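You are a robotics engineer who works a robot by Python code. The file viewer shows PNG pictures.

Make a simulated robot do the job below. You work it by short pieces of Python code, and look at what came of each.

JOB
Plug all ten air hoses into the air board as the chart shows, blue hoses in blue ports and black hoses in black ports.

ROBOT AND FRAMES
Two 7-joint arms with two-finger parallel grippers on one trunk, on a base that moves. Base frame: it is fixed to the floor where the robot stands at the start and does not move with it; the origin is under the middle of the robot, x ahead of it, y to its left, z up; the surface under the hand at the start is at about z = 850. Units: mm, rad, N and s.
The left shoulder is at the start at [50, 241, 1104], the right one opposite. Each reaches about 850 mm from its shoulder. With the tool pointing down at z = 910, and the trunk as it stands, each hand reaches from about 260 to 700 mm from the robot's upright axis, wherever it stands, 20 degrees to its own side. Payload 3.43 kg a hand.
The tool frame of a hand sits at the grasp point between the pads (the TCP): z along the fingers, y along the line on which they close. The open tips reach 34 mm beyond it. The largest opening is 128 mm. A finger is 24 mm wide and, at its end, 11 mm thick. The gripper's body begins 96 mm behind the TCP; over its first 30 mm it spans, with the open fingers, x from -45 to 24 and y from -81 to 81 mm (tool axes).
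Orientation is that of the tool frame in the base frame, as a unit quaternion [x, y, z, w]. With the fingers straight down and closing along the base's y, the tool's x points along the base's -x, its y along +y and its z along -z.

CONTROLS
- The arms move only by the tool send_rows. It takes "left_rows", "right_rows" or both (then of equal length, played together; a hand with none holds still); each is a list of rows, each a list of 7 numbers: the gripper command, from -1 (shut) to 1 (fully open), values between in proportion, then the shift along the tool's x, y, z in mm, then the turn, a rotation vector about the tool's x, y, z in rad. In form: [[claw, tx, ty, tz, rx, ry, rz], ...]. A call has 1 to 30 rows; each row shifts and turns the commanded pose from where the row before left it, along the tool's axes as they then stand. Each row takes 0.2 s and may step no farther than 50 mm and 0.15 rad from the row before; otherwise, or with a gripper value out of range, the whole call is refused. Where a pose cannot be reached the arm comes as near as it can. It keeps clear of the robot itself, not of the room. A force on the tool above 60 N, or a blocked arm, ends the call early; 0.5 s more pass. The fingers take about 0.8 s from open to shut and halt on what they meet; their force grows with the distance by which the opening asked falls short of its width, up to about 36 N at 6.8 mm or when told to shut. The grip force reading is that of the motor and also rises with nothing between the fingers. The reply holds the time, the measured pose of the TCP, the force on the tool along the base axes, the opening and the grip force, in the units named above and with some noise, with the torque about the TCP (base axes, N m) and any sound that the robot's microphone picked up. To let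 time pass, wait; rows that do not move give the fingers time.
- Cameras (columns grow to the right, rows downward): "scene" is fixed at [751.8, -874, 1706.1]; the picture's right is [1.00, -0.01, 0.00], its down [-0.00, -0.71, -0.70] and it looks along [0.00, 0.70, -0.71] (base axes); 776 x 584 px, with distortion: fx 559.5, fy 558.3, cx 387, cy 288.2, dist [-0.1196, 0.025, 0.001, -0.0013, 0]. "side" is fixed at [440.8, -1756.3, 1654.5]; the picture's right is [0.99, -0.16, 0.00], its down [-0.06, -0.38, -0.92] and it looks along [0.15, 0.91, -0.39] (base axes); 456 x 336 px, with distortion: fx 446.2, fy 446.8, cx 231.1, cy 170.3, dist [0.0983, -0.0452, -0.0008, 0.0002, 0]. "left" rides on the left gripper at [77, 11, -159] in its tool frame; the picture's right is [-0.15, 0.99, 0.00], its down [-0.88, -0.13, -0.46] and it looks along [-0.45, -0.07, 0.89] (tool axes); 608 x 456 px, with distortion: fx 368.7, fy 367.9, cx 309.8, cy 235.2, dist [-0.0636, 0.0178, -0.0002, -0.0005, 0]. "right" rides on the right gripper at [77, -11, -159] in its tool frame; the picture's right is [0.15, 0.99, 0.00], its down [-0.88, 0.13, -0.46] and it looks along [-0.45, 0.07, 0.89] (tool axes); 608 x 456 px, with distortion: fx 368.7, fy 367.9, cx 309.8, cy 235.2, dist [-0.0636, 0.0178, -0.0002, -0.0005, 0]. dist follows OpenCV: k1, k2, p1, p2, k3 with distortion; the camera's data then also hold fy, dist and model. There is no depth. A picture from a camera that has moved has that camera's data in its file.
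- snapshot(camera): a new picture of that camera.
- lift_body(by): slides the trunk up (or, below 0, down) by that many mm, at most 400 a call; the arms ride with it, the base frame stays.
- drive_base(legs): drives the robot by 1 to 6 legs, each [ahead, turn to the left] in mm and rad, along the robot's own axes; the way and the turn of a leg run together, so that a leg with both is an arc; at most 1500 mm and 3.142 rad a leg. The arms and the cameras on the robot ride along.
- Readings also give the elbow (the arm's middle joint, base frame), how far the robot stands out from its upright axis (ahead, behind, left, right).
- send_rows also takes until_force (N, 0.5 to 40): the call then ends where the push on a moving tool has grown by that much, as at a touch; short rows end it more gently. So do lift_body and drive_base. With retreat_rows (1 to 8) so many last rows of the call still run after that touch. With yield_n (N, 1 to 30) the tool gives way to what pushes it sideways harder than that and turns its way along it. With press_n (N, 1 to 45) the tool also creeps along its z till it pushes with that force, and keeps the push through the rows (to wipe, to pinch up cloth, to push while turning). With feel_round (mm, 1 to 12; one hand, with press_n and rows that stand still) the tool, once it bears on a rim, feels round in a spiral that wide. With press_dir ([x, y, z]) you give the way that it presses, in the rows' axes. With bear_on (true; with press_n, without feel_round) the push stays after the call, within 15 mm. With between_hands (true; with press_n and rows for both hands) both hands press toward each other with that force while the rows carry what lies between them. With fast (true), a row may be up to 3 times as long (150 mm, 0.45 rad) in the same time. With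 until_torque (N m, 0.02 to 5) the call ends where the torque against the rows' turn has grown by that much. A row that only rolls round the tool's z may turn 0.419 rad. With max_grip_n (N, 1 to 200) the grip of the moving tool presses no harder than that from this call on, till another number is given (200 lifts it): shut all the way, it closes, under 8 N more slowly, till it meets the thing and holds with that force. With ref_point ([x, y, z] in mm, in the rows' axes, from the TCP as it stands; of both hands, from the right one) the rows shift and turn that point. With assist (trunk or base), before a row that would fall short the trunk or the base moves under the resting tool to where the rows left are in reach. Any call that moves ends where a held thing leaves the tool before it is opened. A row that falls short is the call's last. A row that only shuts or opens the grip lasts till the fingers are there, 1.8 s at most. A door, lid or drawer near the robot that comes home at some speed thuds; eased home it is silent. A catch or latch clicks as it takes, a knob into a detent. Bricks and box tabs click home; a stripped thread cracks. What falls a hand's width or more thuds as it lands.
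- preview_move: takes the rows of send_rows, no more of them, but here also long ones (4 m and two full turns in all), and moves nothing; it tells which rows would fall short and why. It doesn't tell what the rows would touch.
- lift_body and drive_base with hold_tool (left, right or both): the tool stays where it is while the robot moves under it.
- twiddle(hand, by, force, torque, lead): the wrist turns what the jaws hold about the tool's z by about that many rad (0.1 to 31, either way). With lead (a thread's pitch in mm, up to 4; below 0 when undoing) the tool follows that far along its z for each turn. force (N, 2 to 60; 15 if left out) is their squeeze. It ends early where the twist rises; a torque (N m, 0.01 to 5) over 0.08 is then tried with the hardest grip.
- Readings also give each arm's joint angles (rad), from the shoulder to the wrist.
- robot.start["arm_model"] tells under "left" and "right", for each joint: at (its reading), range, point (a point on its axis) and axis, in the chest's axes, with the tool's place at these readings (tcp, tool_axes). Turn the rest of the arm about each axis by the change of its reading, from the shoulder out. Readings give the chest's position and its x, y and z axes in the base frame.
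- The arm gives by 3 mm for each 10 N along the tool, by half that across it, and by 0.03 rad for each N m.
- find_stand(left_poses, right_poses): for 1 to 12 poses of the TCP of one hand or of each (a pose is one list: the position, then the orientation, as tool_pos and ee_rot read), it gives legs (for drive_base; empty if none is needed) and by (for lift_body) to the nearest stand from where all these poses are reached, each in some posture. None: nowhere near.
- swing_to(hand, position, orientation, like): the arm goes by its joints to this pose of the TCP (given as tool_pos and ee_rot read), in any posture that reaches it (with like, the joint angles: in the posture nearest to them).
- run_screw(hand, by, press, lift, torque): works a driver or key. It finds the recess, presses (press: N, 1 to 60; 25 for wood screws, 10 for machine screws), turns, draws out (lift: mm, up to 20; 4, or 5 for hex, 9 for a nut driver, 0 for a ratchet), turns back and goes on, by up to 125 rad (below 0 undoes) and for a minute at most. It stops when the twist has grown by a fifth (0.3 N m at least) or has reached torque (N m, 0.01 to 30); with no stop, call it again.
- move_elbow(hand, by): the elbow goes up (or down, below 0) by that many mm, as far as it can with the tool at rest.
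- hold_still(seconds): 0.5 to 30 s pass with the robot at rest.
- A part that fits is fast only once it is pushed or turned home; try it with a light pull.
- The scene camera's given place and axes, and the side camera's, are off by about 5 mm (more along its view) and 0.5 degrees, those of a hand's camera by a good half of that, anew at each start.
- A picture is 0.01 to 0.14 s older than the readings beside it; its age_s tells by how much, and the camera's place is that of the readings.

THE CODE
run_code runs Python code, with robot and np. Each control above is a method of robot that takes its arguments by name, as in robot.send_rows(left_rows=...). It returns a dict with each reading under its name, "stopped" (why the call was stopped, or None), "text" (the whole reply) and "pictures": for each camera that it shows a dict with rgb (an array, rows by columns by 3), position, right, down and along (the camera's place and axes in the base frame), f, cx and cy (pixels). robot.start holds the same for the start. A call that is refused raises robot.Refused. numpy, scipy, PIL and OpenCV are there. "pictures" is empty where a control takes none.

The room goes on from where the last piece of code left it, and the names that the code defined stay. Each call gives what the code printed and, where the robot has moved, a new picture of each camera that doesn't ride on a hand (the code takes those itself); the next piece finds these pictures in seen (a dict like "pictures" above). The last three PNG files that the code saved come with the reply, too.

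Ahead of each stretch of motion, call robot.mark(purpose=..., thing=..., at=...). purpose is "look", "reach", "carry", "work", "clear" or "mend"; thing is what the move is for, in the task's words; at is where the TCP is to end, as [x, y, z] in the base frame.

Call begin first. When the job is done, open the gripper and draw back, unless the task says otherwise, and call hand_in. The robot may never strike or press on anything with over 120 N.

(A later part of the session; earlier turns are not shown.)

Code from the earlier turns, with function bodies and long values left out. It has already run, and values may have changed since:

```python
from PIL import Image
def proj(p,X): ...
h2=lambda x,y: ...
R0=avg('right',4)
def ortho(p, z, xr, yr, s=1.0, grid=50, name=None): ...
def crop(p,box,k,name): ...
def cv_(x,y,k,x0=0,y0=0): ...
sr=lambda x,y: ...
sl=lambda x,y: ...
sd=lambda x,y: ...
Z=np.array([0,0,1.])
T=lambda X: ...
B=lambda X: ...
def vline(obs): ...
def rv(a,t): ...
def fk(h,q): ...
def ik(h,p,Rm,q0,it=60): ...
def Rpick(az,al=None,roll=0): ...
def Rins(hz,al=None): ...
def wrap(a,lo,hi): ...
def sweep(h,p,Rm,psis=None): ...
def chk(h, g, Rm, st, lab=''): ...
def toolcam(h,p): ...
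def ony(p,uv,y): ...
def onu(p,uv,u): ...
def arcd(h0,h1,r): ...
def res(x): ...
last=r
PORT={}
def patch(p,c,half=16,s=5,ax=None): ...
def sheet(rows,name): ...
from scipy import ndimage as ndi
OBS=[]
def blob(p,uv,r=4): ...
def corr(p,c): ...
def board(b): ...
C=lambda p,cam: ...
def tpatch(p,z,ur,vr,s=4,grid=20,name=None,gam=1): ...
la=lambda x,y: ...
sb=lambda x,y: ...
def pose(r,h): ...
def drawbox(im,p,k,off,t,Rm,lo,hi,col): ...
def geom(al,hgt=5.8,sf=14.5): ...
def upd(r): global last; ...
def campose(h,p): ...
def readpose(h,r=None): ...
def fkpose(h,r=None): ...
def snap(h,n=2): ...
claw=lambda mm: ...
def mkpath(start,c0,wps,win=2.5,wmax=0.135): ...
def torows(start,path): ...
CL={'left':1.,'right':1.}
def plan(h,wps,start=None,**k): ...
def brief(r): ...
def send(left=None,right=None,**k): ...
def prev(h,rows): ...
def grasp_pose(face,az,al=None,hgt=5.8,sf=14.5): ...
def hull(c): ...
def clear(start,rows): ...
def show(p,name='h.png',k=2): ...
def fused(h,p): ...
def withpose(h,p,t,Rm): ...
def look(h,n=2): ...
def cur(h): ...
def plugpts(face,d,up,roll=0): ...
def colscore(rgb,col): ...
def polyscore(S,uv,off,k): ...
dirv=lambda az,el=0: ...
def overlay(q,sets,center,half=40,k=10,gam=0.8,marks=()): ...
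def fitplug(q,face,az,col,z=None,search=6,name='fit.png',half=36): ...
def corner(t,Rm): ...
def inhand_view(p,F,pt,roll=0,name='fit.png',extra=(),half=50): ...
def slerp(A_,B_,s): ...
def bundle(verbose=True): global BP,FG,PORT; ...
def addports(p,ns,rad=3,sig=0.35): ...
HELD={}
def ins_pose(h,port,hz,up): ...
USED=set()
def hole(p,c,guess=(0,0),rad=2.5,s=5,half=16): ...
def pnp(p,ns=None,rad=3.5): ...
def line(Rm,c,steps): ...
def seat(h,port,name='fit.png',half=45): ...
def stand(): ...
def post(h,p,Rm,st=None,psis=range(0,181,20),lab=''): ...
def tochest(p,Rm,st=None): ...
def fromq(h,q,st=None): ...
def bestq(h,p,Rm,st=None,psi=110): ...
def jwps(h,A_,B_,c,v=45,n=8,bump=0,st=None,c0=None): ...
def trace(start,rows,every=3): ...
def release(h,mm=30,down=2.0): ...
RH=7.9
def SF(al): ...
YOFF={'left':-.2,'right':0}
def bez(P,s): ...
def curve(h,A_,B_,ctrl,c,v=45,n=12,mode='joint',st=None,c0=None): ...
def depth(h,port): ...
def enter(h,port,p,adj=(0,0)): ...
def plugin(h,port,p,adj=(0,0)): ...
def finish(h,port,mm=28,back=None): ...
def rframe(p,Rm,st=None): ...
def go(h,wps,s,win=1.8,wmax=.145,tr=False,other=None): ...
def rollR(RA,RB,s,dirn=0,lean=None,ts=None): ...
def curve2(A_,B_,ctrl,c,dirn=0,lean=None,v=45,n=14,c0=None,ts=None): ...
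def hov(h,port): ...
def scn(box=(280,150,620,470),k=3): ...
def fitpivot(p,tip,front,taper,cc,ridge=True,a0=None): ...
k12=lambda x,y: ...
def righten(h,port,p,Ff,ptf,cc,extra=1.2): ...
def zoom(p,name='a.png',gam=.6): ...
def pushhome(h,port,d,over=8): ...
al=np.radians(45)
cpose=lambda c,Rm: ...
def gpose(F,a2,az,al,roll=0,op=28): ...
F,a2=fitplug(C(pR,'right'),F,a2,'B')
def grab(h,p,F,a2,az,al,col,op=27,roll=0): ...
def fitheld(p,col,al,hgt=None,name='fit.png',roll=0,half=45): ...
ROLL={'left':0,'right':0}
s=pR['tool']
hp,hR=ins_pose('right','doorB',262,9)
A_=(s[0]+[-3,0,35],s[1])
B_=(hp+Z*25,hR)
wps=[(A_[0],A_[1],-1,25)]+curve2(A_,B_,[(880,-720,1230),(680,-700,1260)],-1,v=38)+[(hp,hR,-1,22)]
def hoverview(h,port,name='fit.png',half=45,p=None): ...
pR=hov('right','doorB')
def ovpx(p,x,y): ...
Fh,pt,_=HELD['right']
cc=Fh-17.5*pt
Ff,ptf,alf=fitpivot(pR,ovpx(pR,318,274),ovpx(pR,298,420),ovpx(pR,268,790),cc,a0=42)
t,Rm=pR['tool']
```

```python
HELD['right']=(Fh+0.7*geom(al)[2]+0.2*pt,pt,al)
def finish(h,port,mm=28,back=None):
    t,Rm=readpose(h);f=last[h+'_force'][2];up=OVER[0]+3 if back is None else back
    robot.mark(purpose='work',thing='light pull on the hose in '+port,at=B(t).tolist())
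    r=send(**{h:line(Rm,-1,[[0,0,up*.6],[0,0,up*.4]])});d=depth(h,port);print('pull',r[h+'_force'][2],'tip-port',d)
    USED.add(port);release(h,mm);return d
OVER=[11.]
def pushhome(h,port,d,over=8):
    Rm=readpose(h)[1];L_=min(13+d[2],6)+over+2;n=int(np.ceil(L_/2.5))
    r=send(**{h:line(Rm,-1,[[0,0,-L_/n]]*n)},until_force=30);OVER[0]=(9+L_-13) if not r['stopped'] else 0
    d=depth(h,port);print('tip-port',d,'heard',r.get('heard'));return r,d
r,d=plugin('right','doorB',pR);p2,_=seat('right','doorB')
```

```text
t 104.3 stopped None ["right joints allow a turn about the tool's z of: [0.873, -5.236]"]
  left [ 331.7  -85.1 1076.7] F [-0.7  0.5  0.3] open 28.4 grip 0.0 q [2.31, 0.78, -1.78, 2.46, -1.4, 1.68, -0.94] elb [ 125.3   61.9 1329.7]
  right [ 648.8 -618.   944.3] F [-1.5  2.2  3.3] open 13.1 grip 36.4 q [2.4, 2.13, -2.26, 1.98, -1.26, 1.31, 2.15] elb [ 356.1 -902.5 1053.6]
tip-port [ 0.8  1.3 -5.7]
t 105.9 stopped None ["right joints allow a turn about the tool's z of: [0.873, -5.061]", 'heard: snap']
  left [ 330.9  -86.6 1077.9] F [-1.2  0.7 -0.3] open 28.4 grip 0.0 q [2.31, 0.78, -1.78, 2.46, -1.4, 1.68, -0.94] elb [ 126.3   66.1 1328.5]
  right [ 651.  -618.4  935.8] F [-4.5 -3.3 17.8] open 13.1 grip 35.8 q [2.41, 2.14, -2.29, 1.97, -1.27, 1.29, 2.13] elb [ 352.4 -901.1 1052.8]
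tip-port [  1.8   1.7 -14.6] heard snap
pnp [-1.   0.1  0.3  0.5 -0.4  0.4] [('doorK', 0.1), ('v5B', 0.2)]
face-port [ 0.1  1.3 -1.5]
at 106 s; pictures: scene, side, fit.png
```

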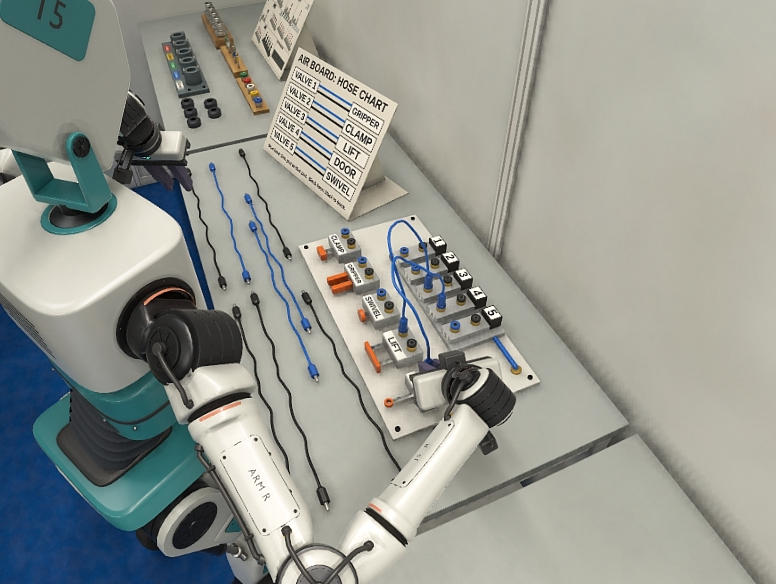

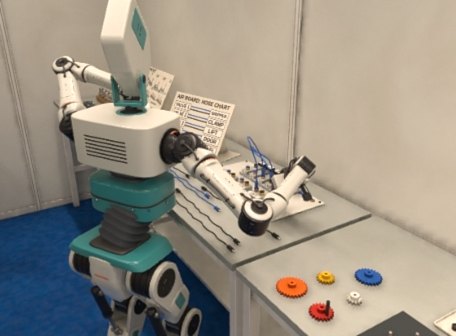

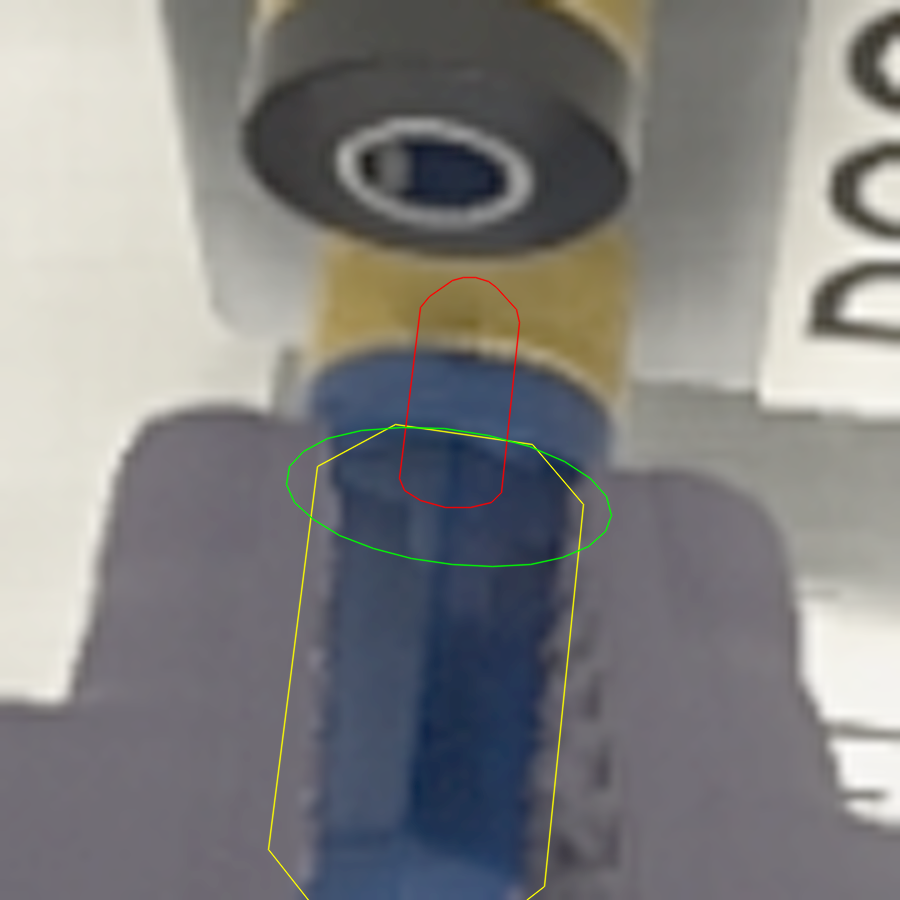

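```python
finish('right','doorB',28)
s=cur('right');tg=s[0]-s[1][:,2]*50+Z*40+[-15,0,0]
r=go('right',[(s[0]-s[1][:,2]*35,s[1],claw(28),28),(tg,s[1],claw(28),35)],s)
pT=[o[1] for o in OBS if o[0]=='right'][-1]
sheet([[tpatch(C(pT,'right'),853,(335,620),(-520,200),2.2,50)],[tpatch(C(R0,'right'),853,(335,620),(-520,200),2.2,50)]],'t.png')
Sc=scn()
```

```text
t 106.6 stopped None ["right joints allow a turn about the tool's z of: [0.873, -5.236]"]
  left [ 333.1  -84.8 1077.3] F [0.2 0.5 0.3] open 28.4 grip 0.0 q [2.31, 0.78, -1.78, 2.46, -1.39, 1.69, -0.95] elb [ 122.    64.1 1325.9]
  right [ 651.4 -616.3  937.6] F [-1.9  1.4 -8.6] open 13.1 grip 36.0 q [2.4, 2.11, -2.28, 1.98, -1.28, 1.3, 2.16] elb [ 356.2 -904.9 1055.2]
pull -8.6 tip-port [  1.8   1.6 -13.7]
t 107.8 stopped None ["right joints allow a turn about the tool's z of: [0.873, -5.236]"]
  left [ 332.6  -84.9 1077.3] F [ 0.2  0.  -0.3] open 28.4 grip 0.1 q [2.31, 0.78, -1.78, 2.46, -1.4, 1.68, -0.94] elb [ 127.5   65.4 1326.1]
  right [ 651.2 -616.4  937.7] F [0.1 0.7 0.4] open 27.9 grip 0.2 q [2.39, 2.11, -2.28, 1.98, -1.27, 1.29, 2.16] elb [ 357.6 -901.4 1058.4]
max u 704 min z 908.2 chart 430
5 rows: every row is in reach
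t 109.2 stopped None ["right joints allow a turn about the tool's z of: [0.873, -5.236]"]
  left [ 332.7  -84.8 1077.4] F [ 0.3  0.3 -1. ] open 28.4 grip 0.0 q [2.31, 0.78, -1.78, 2.46, -1.39, 1.69, -0.95] elb [ 125.6   65.9 1327. ]
  right [ 630.3 -652.  1014.6] F [-0.5  0.9 -0.7] open 27.9 grip 0.0 q [2.36, 2.14, -1.96, 2.02, -1.17, 1.54, 2.25] elb [ 347.5 -907.8 1056.6]
at 109 s; pictures: scene, side, t.png, s.png
```

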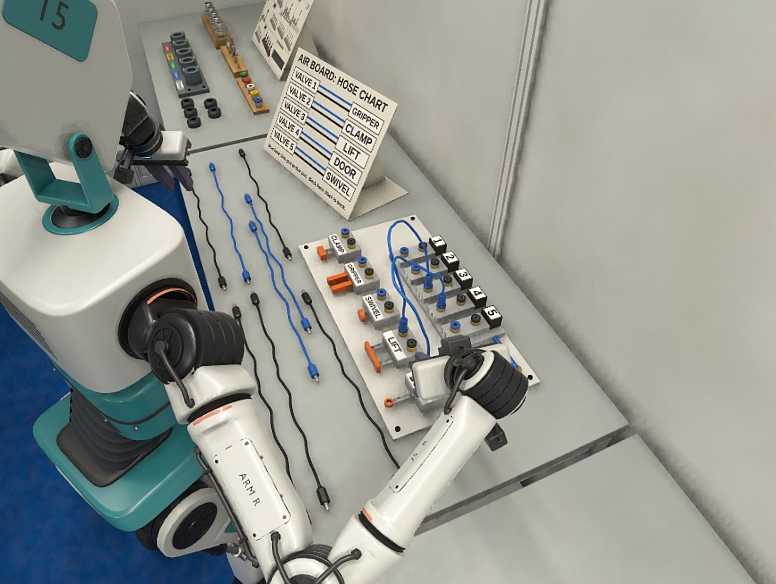

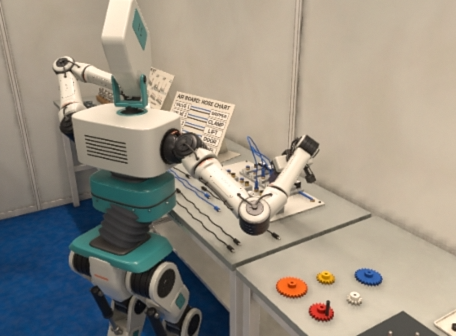

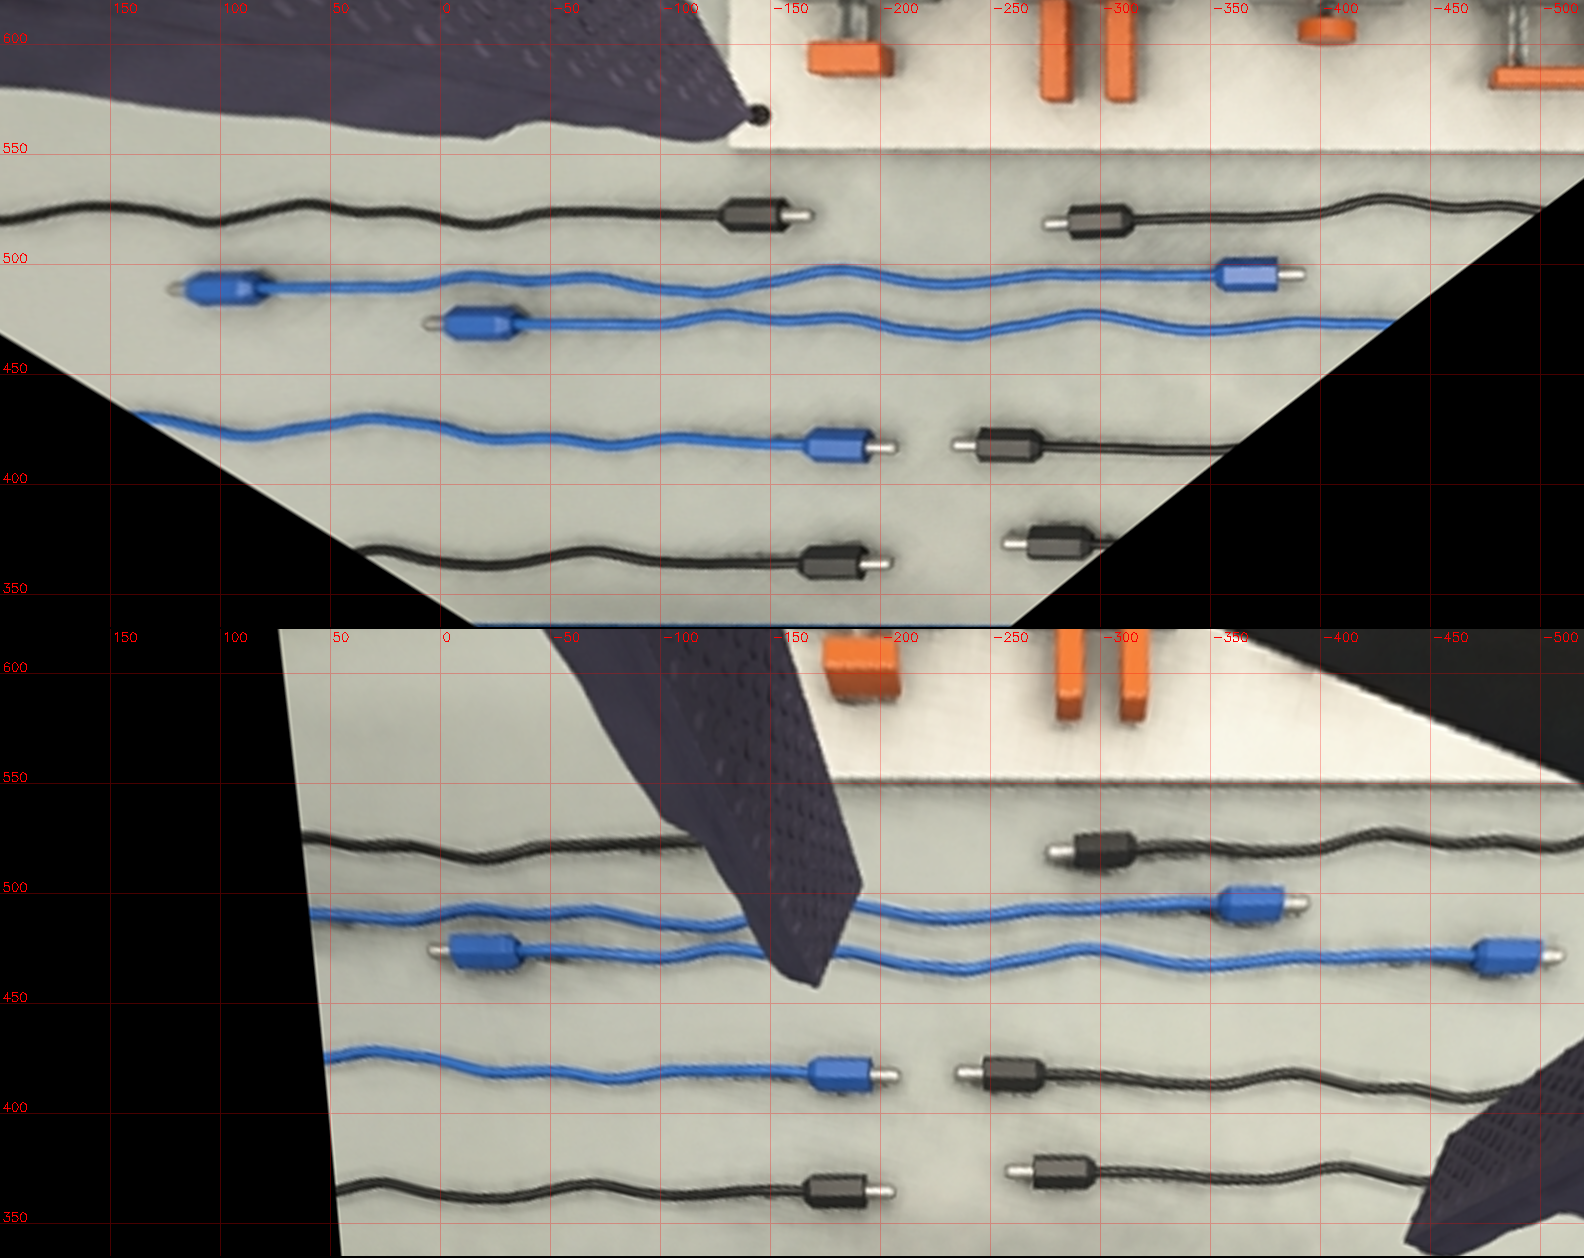

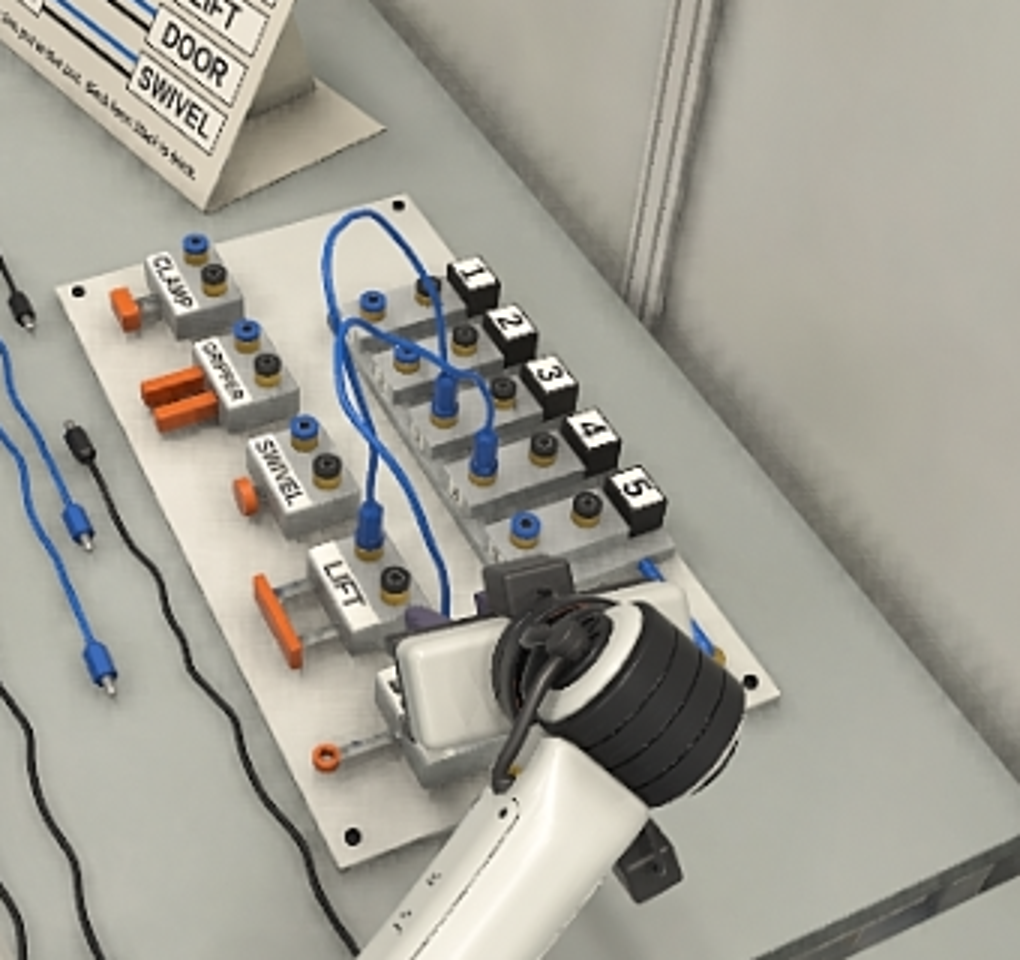

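```python
PL={}
qT=C(pT,'right')
for n,(f,a,c) in {'B3r':((495,-380),270,'B'),'B2l':((473,-6),90,'B'),'B3l':((489,110),90,'B'),'B1r':((417,-194),270,'B'),'K1r':((364,-191),270,'K'),'K5r':((522,-156),270,'K'),'K4l':((519,-288),90,'K'),'K3l':((417,-247),90,'K'),'K2l':((373,-269),90,'K')}.items():
    print(n,end=' ');PL[n]=fitplug(qT,f,a,c,name=None,search=4,half=24)
PL['B2r']=fitplug(C(R0,'right'),(471,-496),270,'B',name=None,search=4,half=24)
def prepose(F,a2,az,al,roll,op,up=20):
    gp,gR=gpose(F,a2,az,al,roll,op);return gp,gR,gp+Z*up-gR[:,2]*10
def reach(h,F,a2,al,roll,op,ctrl,thing,col,az=None,other=None,dirn=0,first=None,lean=None,tr=False):
    az=a2 if az is None else az;gp,gR,pre=prepose(F,a2,az,al,roll,op);s=cur(h);A_=s if first is None else first
    wps=([] if first is None else [(first[0],first[1],CL[h],30)])+curve2(A_,(pre+Z*18,gR),ctrl,claw(op),dirn,lean,c0=CL[h])+[(pre,gR,claw(op),20)]
    robot.mark(purpose='reach',thing=thing,at=B(gp).tolist())
    r=go(h,wps,s,other=other,tr=tr);p=look(h);F,a2=fitplug(C(p,h),F,a2,col,z=F[2]);return p,F,a2
al=np.radians(50)
pL,F,a2=reach('left',*PL['B3r'],al,-10,22,[(430,-230,1050),(490,-340,980)],'third blue air hose','B');show(pL)
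```

```text
B3r plug face [ 495.4 -379.7  856.8] az 270.3 score 142
B2l plug face [473.4 -10.6 856.8] az 89.1 score 137
B3l plug face [488.8 104.2 856.8] az 91.2 score 105
B1r plug face [ 418.1 -192.5  856.8] az 267.9 score 156
K1r plug face [ 366.4 -193.   856.8] az 272.0 score 285
K5r plug face [ 522.5 -157.4  856.8] az 270.5 score 181
K4l plug face [ 518.9 -288.   856.8] az 92.4 score 189
K3l plug face [ 418.7 -247.1  856.8] az 89.9 score 255
K2l plug face [ 374.7 -270.1  856.8] az 91.0 score 296
plug face [ 469.6 -494.9  856.8] az 269.6 score 162
max u 582 min z 875.0 chart 169
14 rows: every row is in reach
t 112.4 stopped None ["left joints allow a turn about the tool's z of: [2.094, -4.887]"]
  left [ 501.1 -340.5  911.3] F [-0.7 -0.4 -0.5] open 23.0 grip 0.1 q [1.36, 0.34, -1.64, 1.51, -0.9, 1.05, -1.09] elb [ 285.1   15.6 1109.1]
  right [ 630.2 -651.4 1014. ] F [0.1 0.8 0.1] open 27.9 grip 0.0 q [2.38, 2.15, -1.97, 2.01, -1.18, 1.54, 2.26] elb [ 347.5 -904.4 1055.5]
plug face [ 495.8 -382.1  856.8] az 270.7 score 710
at 112 s; pictures: scene, side, fit.png, h.png
```

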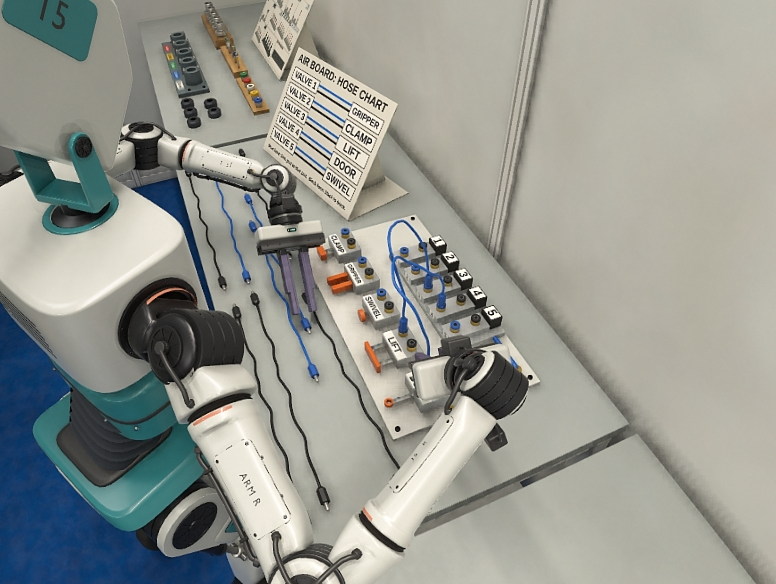

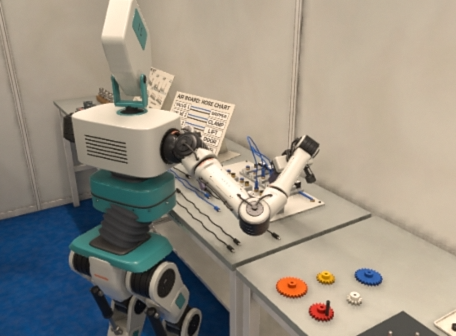

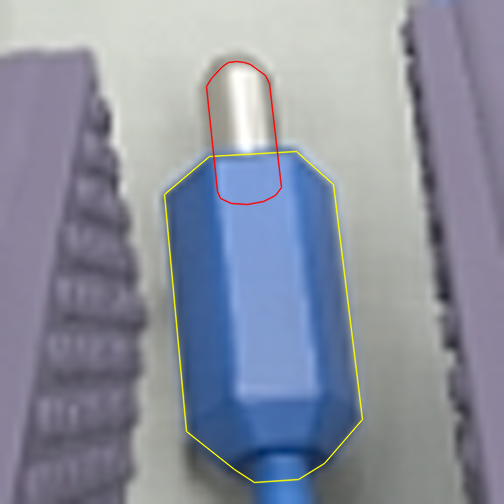

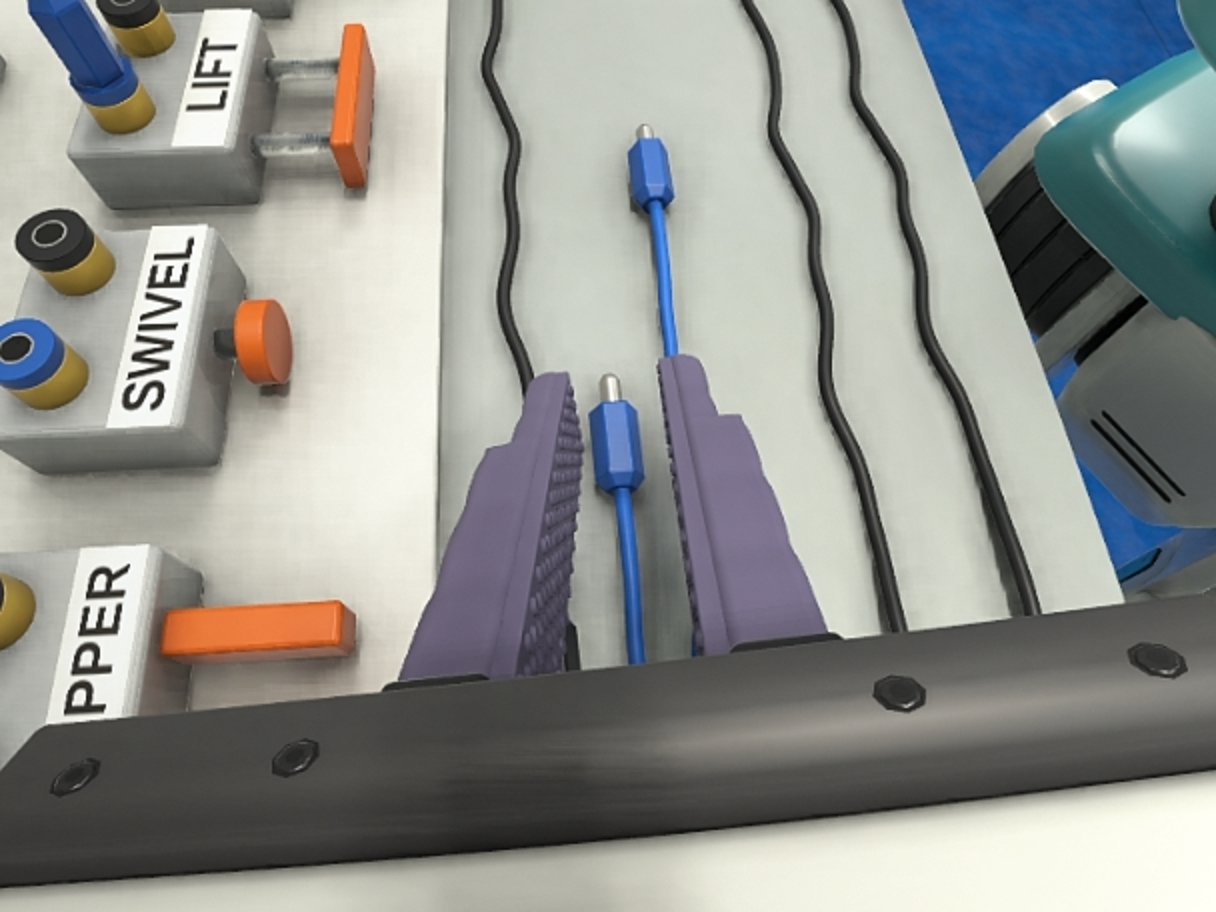

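```python
def grab(h,p,F,a2,az,al,col,op=27,roll=0):
    gp,gR=gpose(F,a2,az,al,roll,op);gp=gp-0.5*Z;s=p['tool'];nt=gR@geom(al)[2]
    wps=([(gp+nt*9,gR,claw(op),14)] if s[0][2]-gp[2]>14 else [])+[(gp,gR,claw(op),7)]
    rows=plan(h,wps,start=s,win=1.3);clear(s,rows)
    r=send(**{h:rows+[[-1,0,0,0,0,0,0]]})
    p=look(h);t,Rm=p['tool'];c=corner(t,Rm);flat=r[h+'_opening']<13.8;hg0=7.2-(op/2+4)*np.sin(abs(np.radians(roll)))+(1.6 if flat else 0)
    hg=F[2]+(1.6 if flat else 0)-c[2];print('corner',c,'flat',flat,'hgt seen %.1f'%hg)
    fitheld(p,col,al,float(np.clip(hg0+.7*(hg-hg0),3,8.3)),roll=np.pi/6 if flat else 0);return p
def fitheld(p,col,al,hgt=None,name='fit.png',roll=0,half=50):
    h=p['h'];q=C(p,h);t,Rm=p['tool'];w=lambda X:proj(q,B(t+np.atleast_2d(X)@Rm.T))
    F0,pt,nt=geom(al,hgt,SF(al));ss=np.arange(-6,6,.1);g=p['rgb'].astype(np.float32);ch=(g[...,0] if col=='B' else g.mean(2))
    top=(lambda y:RH*.97-abs(y)*.577) if roll else (lambda y:RH*.866)
    prof=np.array([np.mean(ndi.map_coordinates(ch,w([F0+s_*pt+nt*top(y)+[0,y,0] for y in (-2.5,-1.2,0,1.2,2.5)])[:,::-1].T,order=1)) for s_ in ss])
    d=ndi.gaussian_filter1d(prof,4,order=1);ds=ss[np.argmax(d)]
    F=F0+ds*pt+[0,YOFF[h],0];HELD[h]=(F,pt,al);ROLL[h]=roll;print('held: hgt %.1f slide %.1f edge %.1f'%(hgt,ds,d.max()))
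    b,pn=plugpts(F,pt,nt,roll)
    im=overlay(q,[(w(b),(255,255,0)),(w(pn),(255,0,0))],w(F-3*pt),half,9,0.65,[(w(F-24.5*pt+nt*top(0)),(255,255,0))]);Image.fromarray(im).save(name)
YOFF['right']=.25
pL=grab('left',pL,F,a2,a2,al,'B',22,-10)
```

```text
max u 581 min z 848.2 chart 159
t 114.3 stopped None ["left joints allow a turn about the tool's z of: [1.92, -4.887]"]
  left [ 499.4 -348.1  882.5] F [-0.3  1.   4.9] open 14.2 grip 36.1 q [1.31, 0.3, -1.66, 1.48, -0.94, 1.02, -1.12] elb [ 290.4    6.6 1095. ]
  right [ 630.1 -651.3 1014.1] F [-0.7 -0.7 -0.9] open 27.9 grip 0.1 q [2.38, 2.15, -1.97, 2.01, -1.18, 1.54, 2.26] elb [ 347.5 -904.4 1055.5]
corner [ 495.  -366.8  853.1] flat False hgt seen 3.7
held: hgt 4.0 slide 0.9 edge 6.9
at 114 s; pictures: scene, side, fit.png
```

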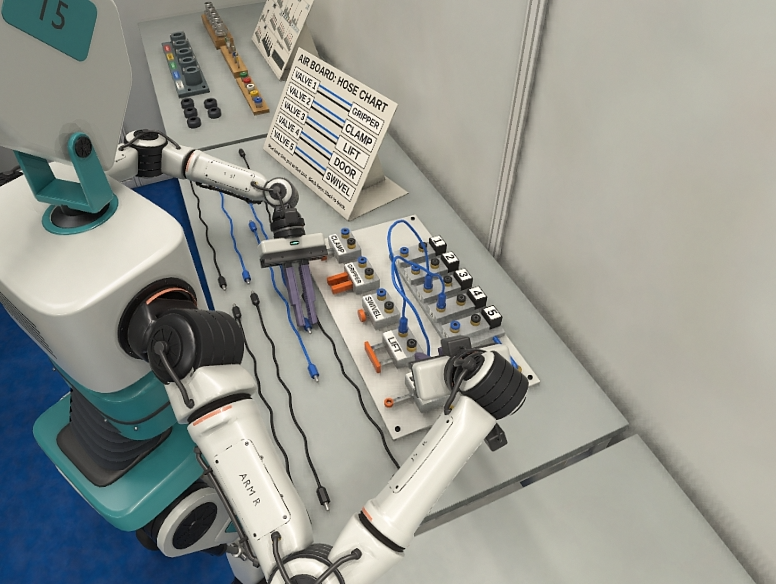

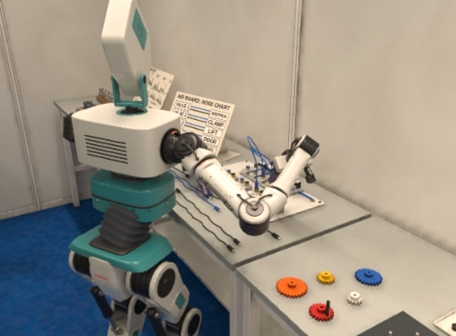

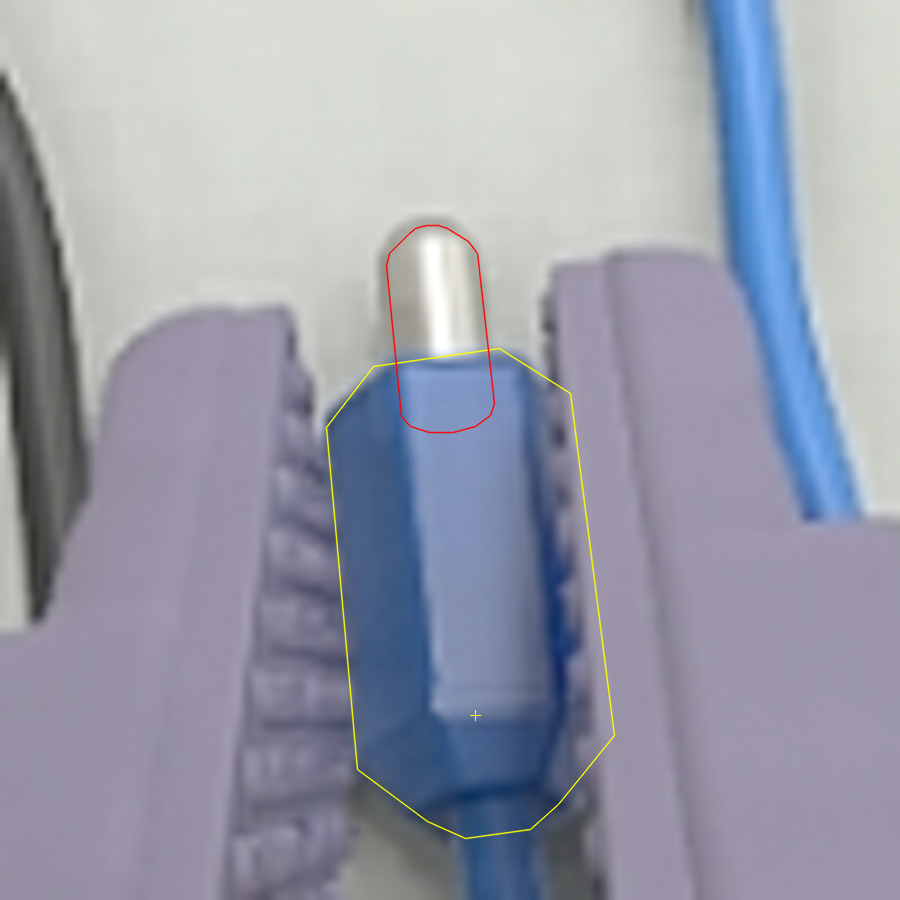

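```python
t,Rm=pL['tool'];hp,hR=ins_pose('left','gripB',200,9)
robot.mark(purpose='carry',thing='third blue air hose to Gripper',at=B(hp).tolist())
r=send(left=line(Rm,-1,[Z*3,Z*3,Z*2]))
pL=look('left');fitheld(pL,'B',al,4.5,roll=np.pi/6 if r['left_opening']<13.8 else 0)
```

```text
t 115.4 stopped None ["left joints allow a turn about the tool's z of: [1.92, -4.887]"]
  left [ 500.8 -348.8  888.8] F [0.2 0.4 0.7] open 14.2 grip 36.3 q [1.32, 0.31, -1.66, 1.49, -0.94, 1.02, -1.1] elb [ 290.6    7.1 1097.3]
  right [ 630.2 -651.3 1014.2] F [-0.2  0.7 -0.7] open 27.9 grip 0.2 q [2.38, 2.15, -1.97, 2.01, -1.18, 1.54, 2.26] elb [ 347.5 -904.4 1055.5]
held: hgt 4.5 slide 0.6 edge 6.7
at 115 s; pictures: scene, side, fit.png
```

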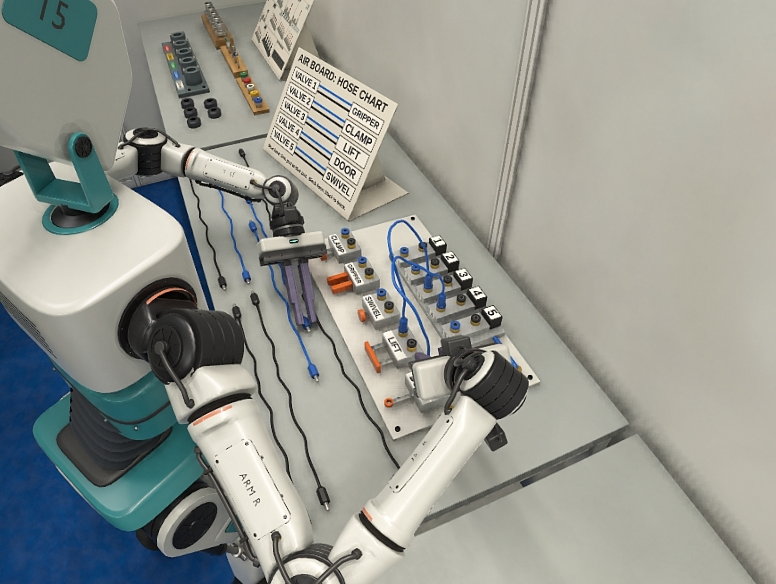

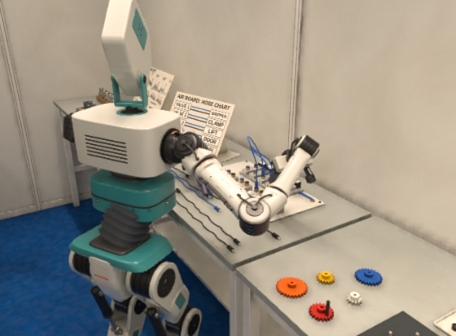

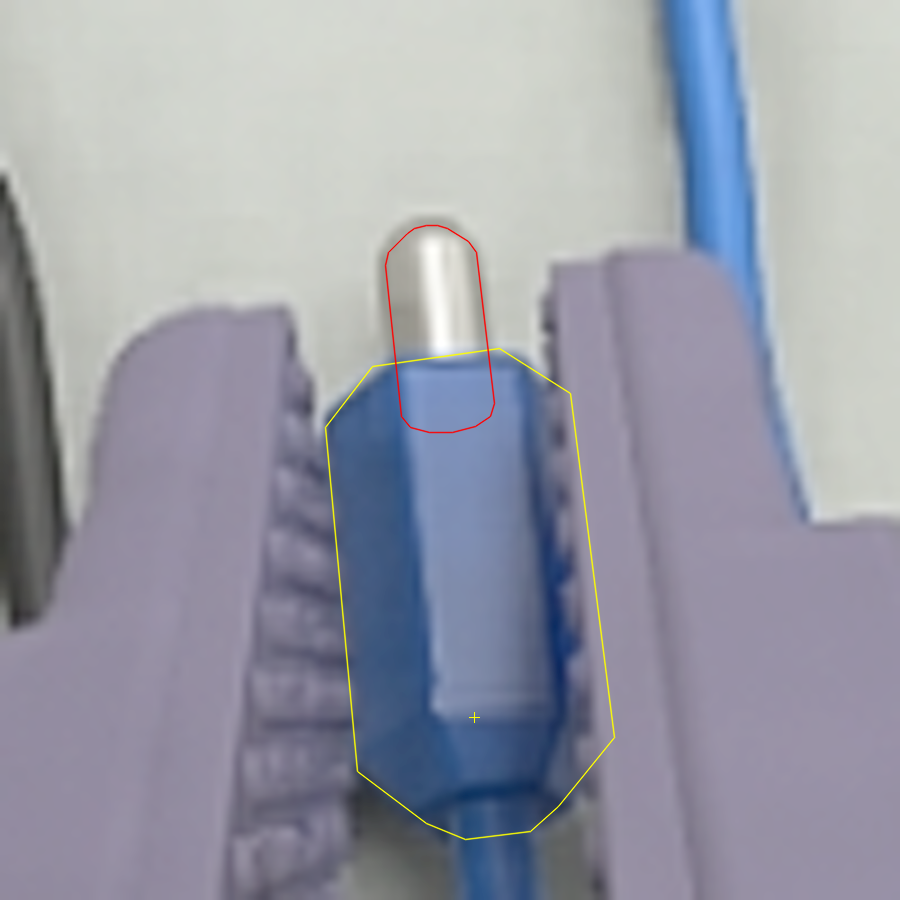

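```python
def carry(h,p,port,hz,ctrl,thing,dirn=0,lean=None,lift=25,over=20,other=None,tr=False,v=42,ts=None,appr=None):
    s=p['tool'];hp,hR=ins_pose(h,port,hz,9);A_=(s[0]+Z*lift,s[1]);B_=(hp+(Z*over if appr is None else appr),hR)
    wps=[(A_[0],A_[1],-1,25)]+curve2(A_,B_,ctrl,-1,dirn,lean,v=v,ts=ts)+[(hp,hR,-1,20)]
    robot.mark(purpose='carry',thing=thing,at=B(hp).tolist())
    r=go(h,wps,s,other=other,tr=tr,wmax=.148);return hov(h,port)
pL=carry('left',pL,'gripB',205,[(495,-400,1060),(620,-330,1060)],'third blue air hose to Gripper',lift=15,tr=True);Sc=scn((190,130,530,450))
```

```text
max u 662 min z 864.2 chart 134
   3 tip [ 500.2 -379.4  930.5] wrist [ 506.  -192.2 1125. ]
   6 tip [ 525.  -374.1  997.3] wrist [ 483.7 -235.2 1225.1]
   9 tip [ 564.7 -353.7 1023.9] wrist [ 479.5 -273.9 1267.3]
   12 tip [ 606.5 -325.  1014.4] wrist [ 484.7 -309.4 1254.8]
   15 tip [ 640.4 -293.3  972. ] wrist [ 490.8 -344.1 1190.9]
   18 tip [ 648.8 -282.5  930.7] wrist [ 491.5 -355.8 1137.5]
18 rows: every row is in reach
t 119.4 stopped None ["left joints allow a turn about the tool's z of: [1.222, -4.887]"]
  left [ 630.5 -293.   956.5] F [-0.7 -0.3  0. ] open 14.2 grip 36.0 q [1.99, -0.21, -2.06, 1.61, -1.9, 1.12, -1.23] elb [ 354.  -135.  1286.6]
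  right [ 630.2 -651.3 1014.1] F [-0.1  0.4  0.1] open 27.9 grip 0.1 q [2.38, 2.15, -1.96, 2.01, -1.18, 1.54, 2.26] elb [ 347.5 -904.4 1055.5]
pnp [-0.5 -0.5 -0.6  0.1 -1.2 -0.8] [('clampB', 0.1), ('clampK', 0.1), ('gripB', 0.1), ('gripK', 0.1), ('swivelB', 0.1), ('swivelK', 0.2), ('v2B', 0.1), ('v2K', 0.3), ('v4K', 0.0)]
port seen-model [-0.1  0.   0. ] score 52 tip-port(model) [ 0.6 -1.   8.4] axis [   0.3    0.1 -100. ]
at 119 s; pictures: scene, side, h.png, s.png
```

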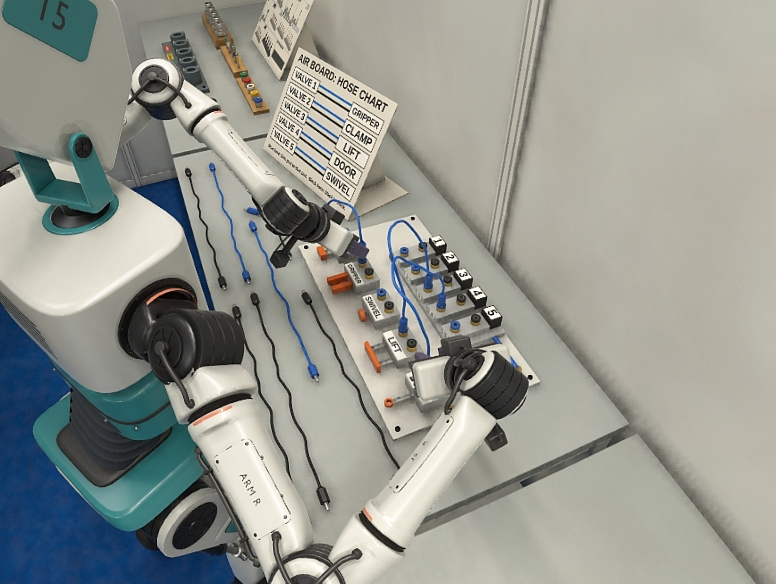

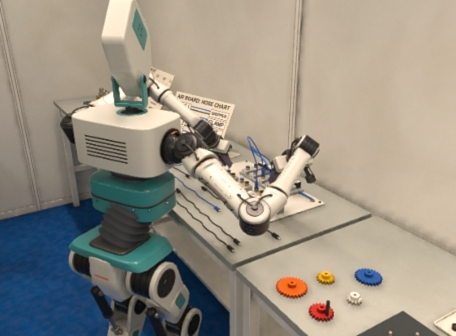

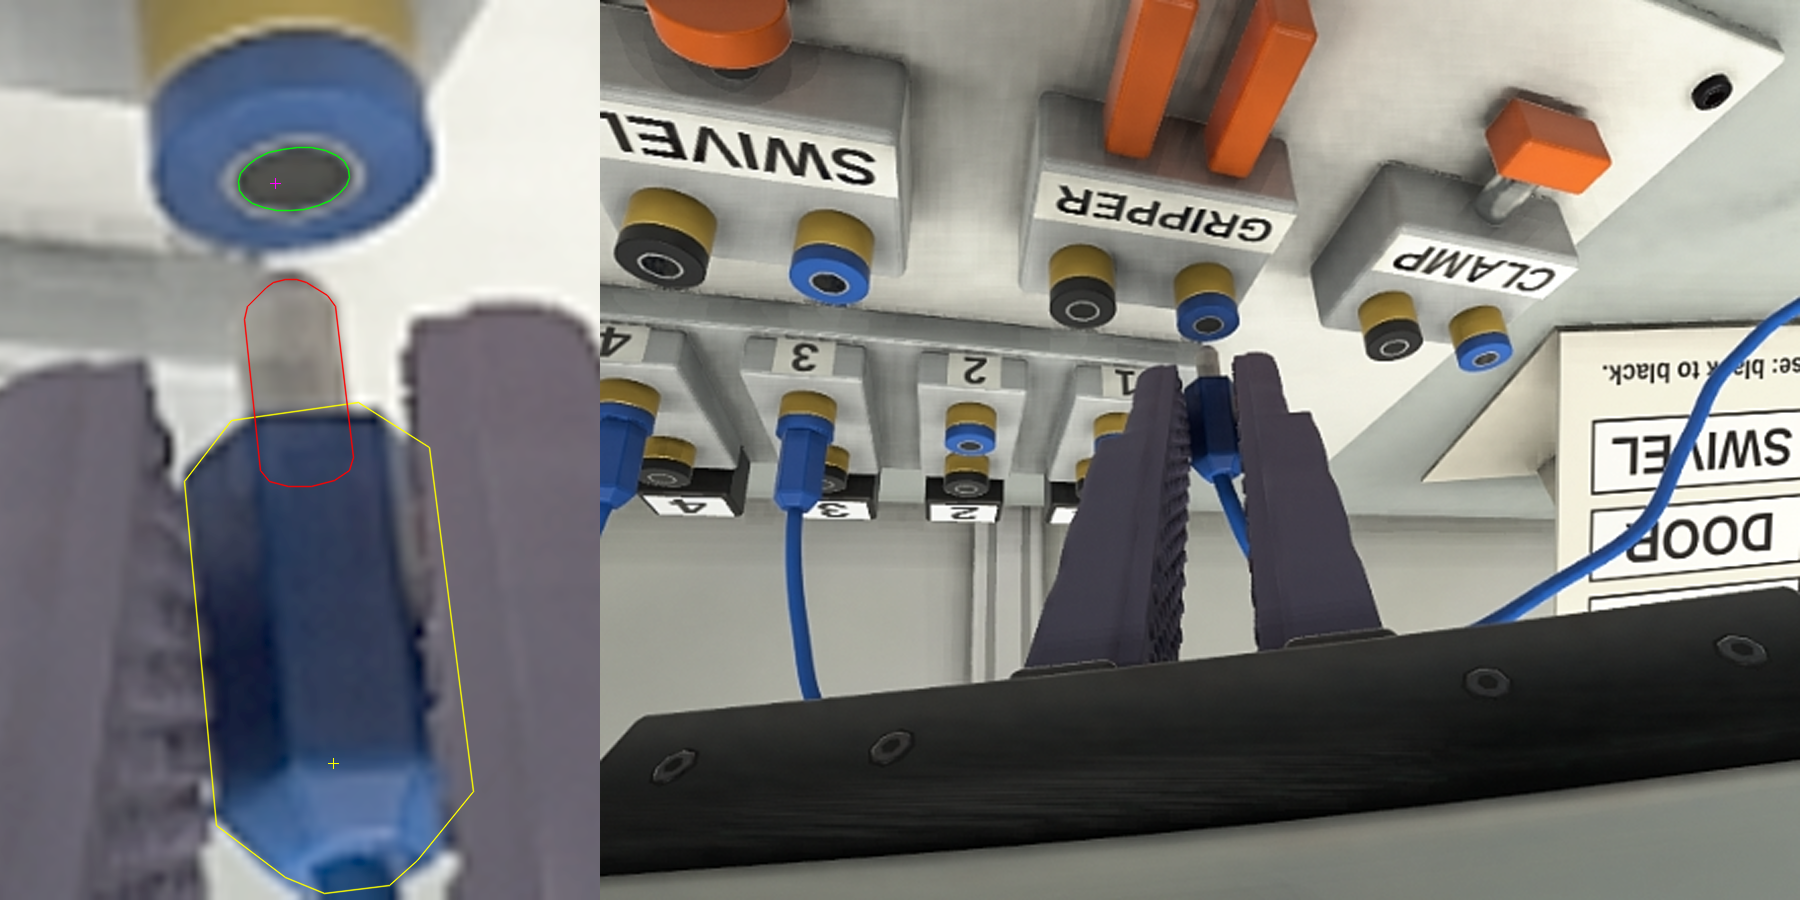

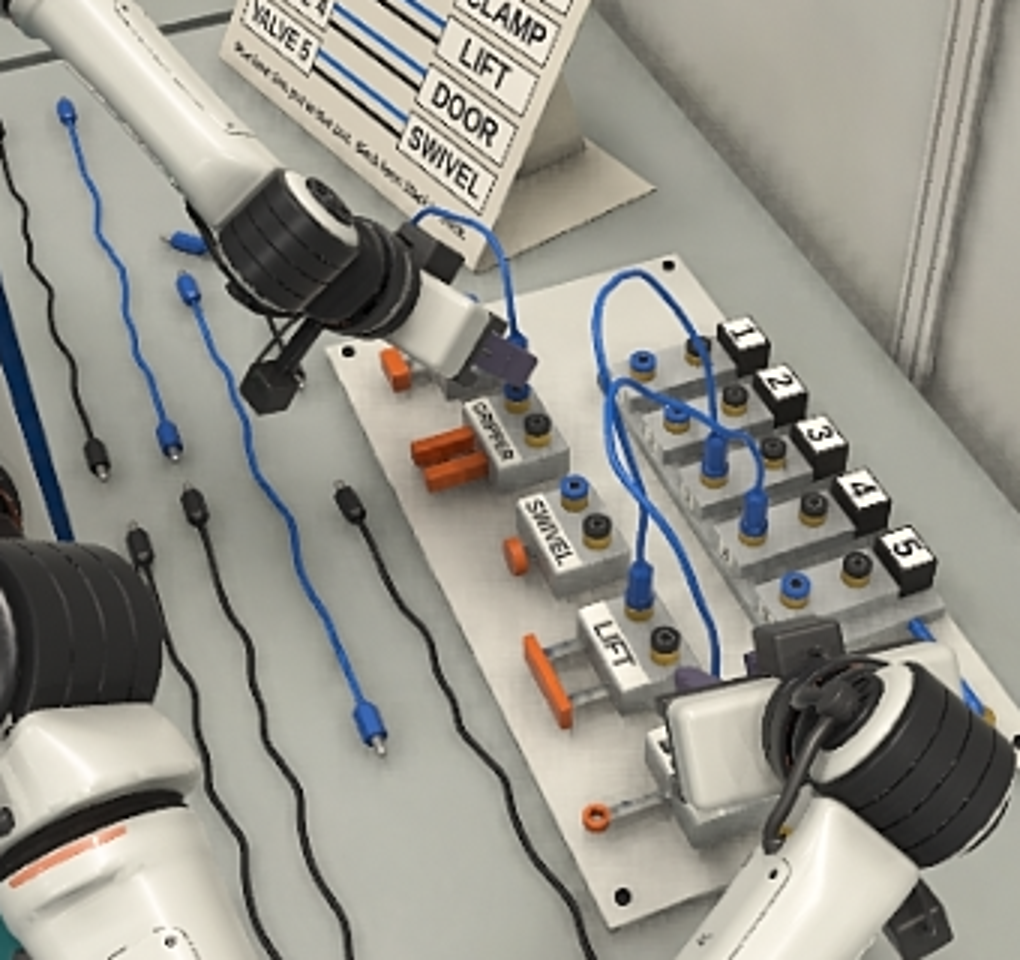

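```python
def doplug(h,port,p,adj=(0,0),mm=28):
    r,d=plugin(h,port,p,adj)
    if r.get('heard') and 'snap' in str(r.get('heard')):
        p2,_=seat(h,port,name=None);finish(h,port,mm);return True
    seat(h,port);print('NO SNAP');return False
def brief(r):
    ex=[l for l in r['text'].split('\n') if not l.split(':')[0].startswith(('left','right','time','trunk','robot x','stands','chest'))]
    print('t',r['time'],ex)
    for h in MOV:
        print('  ',h,readpose(h,r)[0],'F',T(r[h+'_force']),'open',r[h+'_opening'],'q',np.round(r[h+'_joint angles'],2).tolist(),'elb',T(r[h+'_elbow']))
MOV=['left','right']
_send=send
def send(left=None,right=None,**k):
    MOV[:]=[h for h,x in (('left',left),('right',right)) if x is not None];return _send(left,right,**k)
ok=doplug('left','gripB',pL)
if ok:
    s=cur('left');pk=rframe([300,300,1060],Rins(215,np.radians(62)));print(pk[0])
    r=go('left',[(s[0]-s[1][:,2]*45+Z*5,s[1],claw(28),30),(np.array([400,-200,1080.]),slerp(s[1],pk[1],.6),claw(28),45),(pk[0],pk[1],claw(28),45)],s)
    pL=look('left');show(pL);Sc=scn((190,130,530,450))
```

```text
t 121.1 []
   left [ 628.5 -291.2  939.9] F [-0.6 -0.5  4.7] open 14.2 q [1.96, -0.22, -2.09, 1.61, -1.94, 1.11, -1.2] elb [ 356.7 -140.4 1272.1]
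tip-port [-0.2  1.9 -7.1]
t 122.9 ['heard: snap']
   left [ 629.4 -292.1  933.1] F [-1.5 -0.  21.7] open 14.1 q [1.9, -0.22, -2.08, 1.61, -2.02, 1.16, -1.18] elb [ 360.5 -133.5 1262. ]
tip-port [  1.4   0.8 -13.3] heard snap
pnp [-0.6 -0.  -0.3 -0.3 -1.3 -0.8] [('clampB', 0.1), ('clampK', 0.1), ('gripK', 0.1), ('swivelB', 0.2), ('v2B', 0.0), ('v2K', 0.1), ('v4K', 0.1)]
face-port [ 0.5  0.3 -0.6]
t 123.6 []
   left [ 630.1 -290.1  934.6] F [ 6.2  1.  -5.2] open 14.1 q [1.91, -0.2, -2.06, 1.61, -1.99, 1.15, -1.21] elb [ 357.9 -129.8 1263.4]
pull -5.2 tip-port [  1.    1.4 -13.8]
t 125.0 []
   left [ 630.  -290.2  934.6] F [ 0.2 -0.6  0. ] open 27.9 q [1.91, -0.2, -2.06, 1.6, -1.99, 1.15, -1.22] elb [ 357.9 -129.8 1263.4]
[ 259.5  -27.  1060. ]
max u 663 min z 907.5 chart 121
14 rows: left hand would fall short: row 11, 12, 13 (row 11: joint 4 at its end (1 is at the shoulder); short by 28.0 mm and 0.035 rad; the last pose is in reach with the trunk moved by -100.0 mm; with assist the robot looks for a place from which the rows are in reach)
Traceback (most recent call last):
  File "code65", line 19, in <module>
    r=go('left',[(s[0]-s[1][:,2]*45+Z*5,s[1],claw(28),30),(np.array([400,-200,1080.]),slerp(s[1],pk[1],.6),claw(28),45),(pk[0],pk[1],claw(28),45)],s)
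  File "code39", line 6, in go
    if 'every row is in reach' not in r['text']:raise RuntimeError('not in reach')
                                                ^^^^^^^^^^^^^^^^^^^^^^^^^^^^^^^^^^
RuntimeError: not in reach
at 125 s; pictures: scene, side
```

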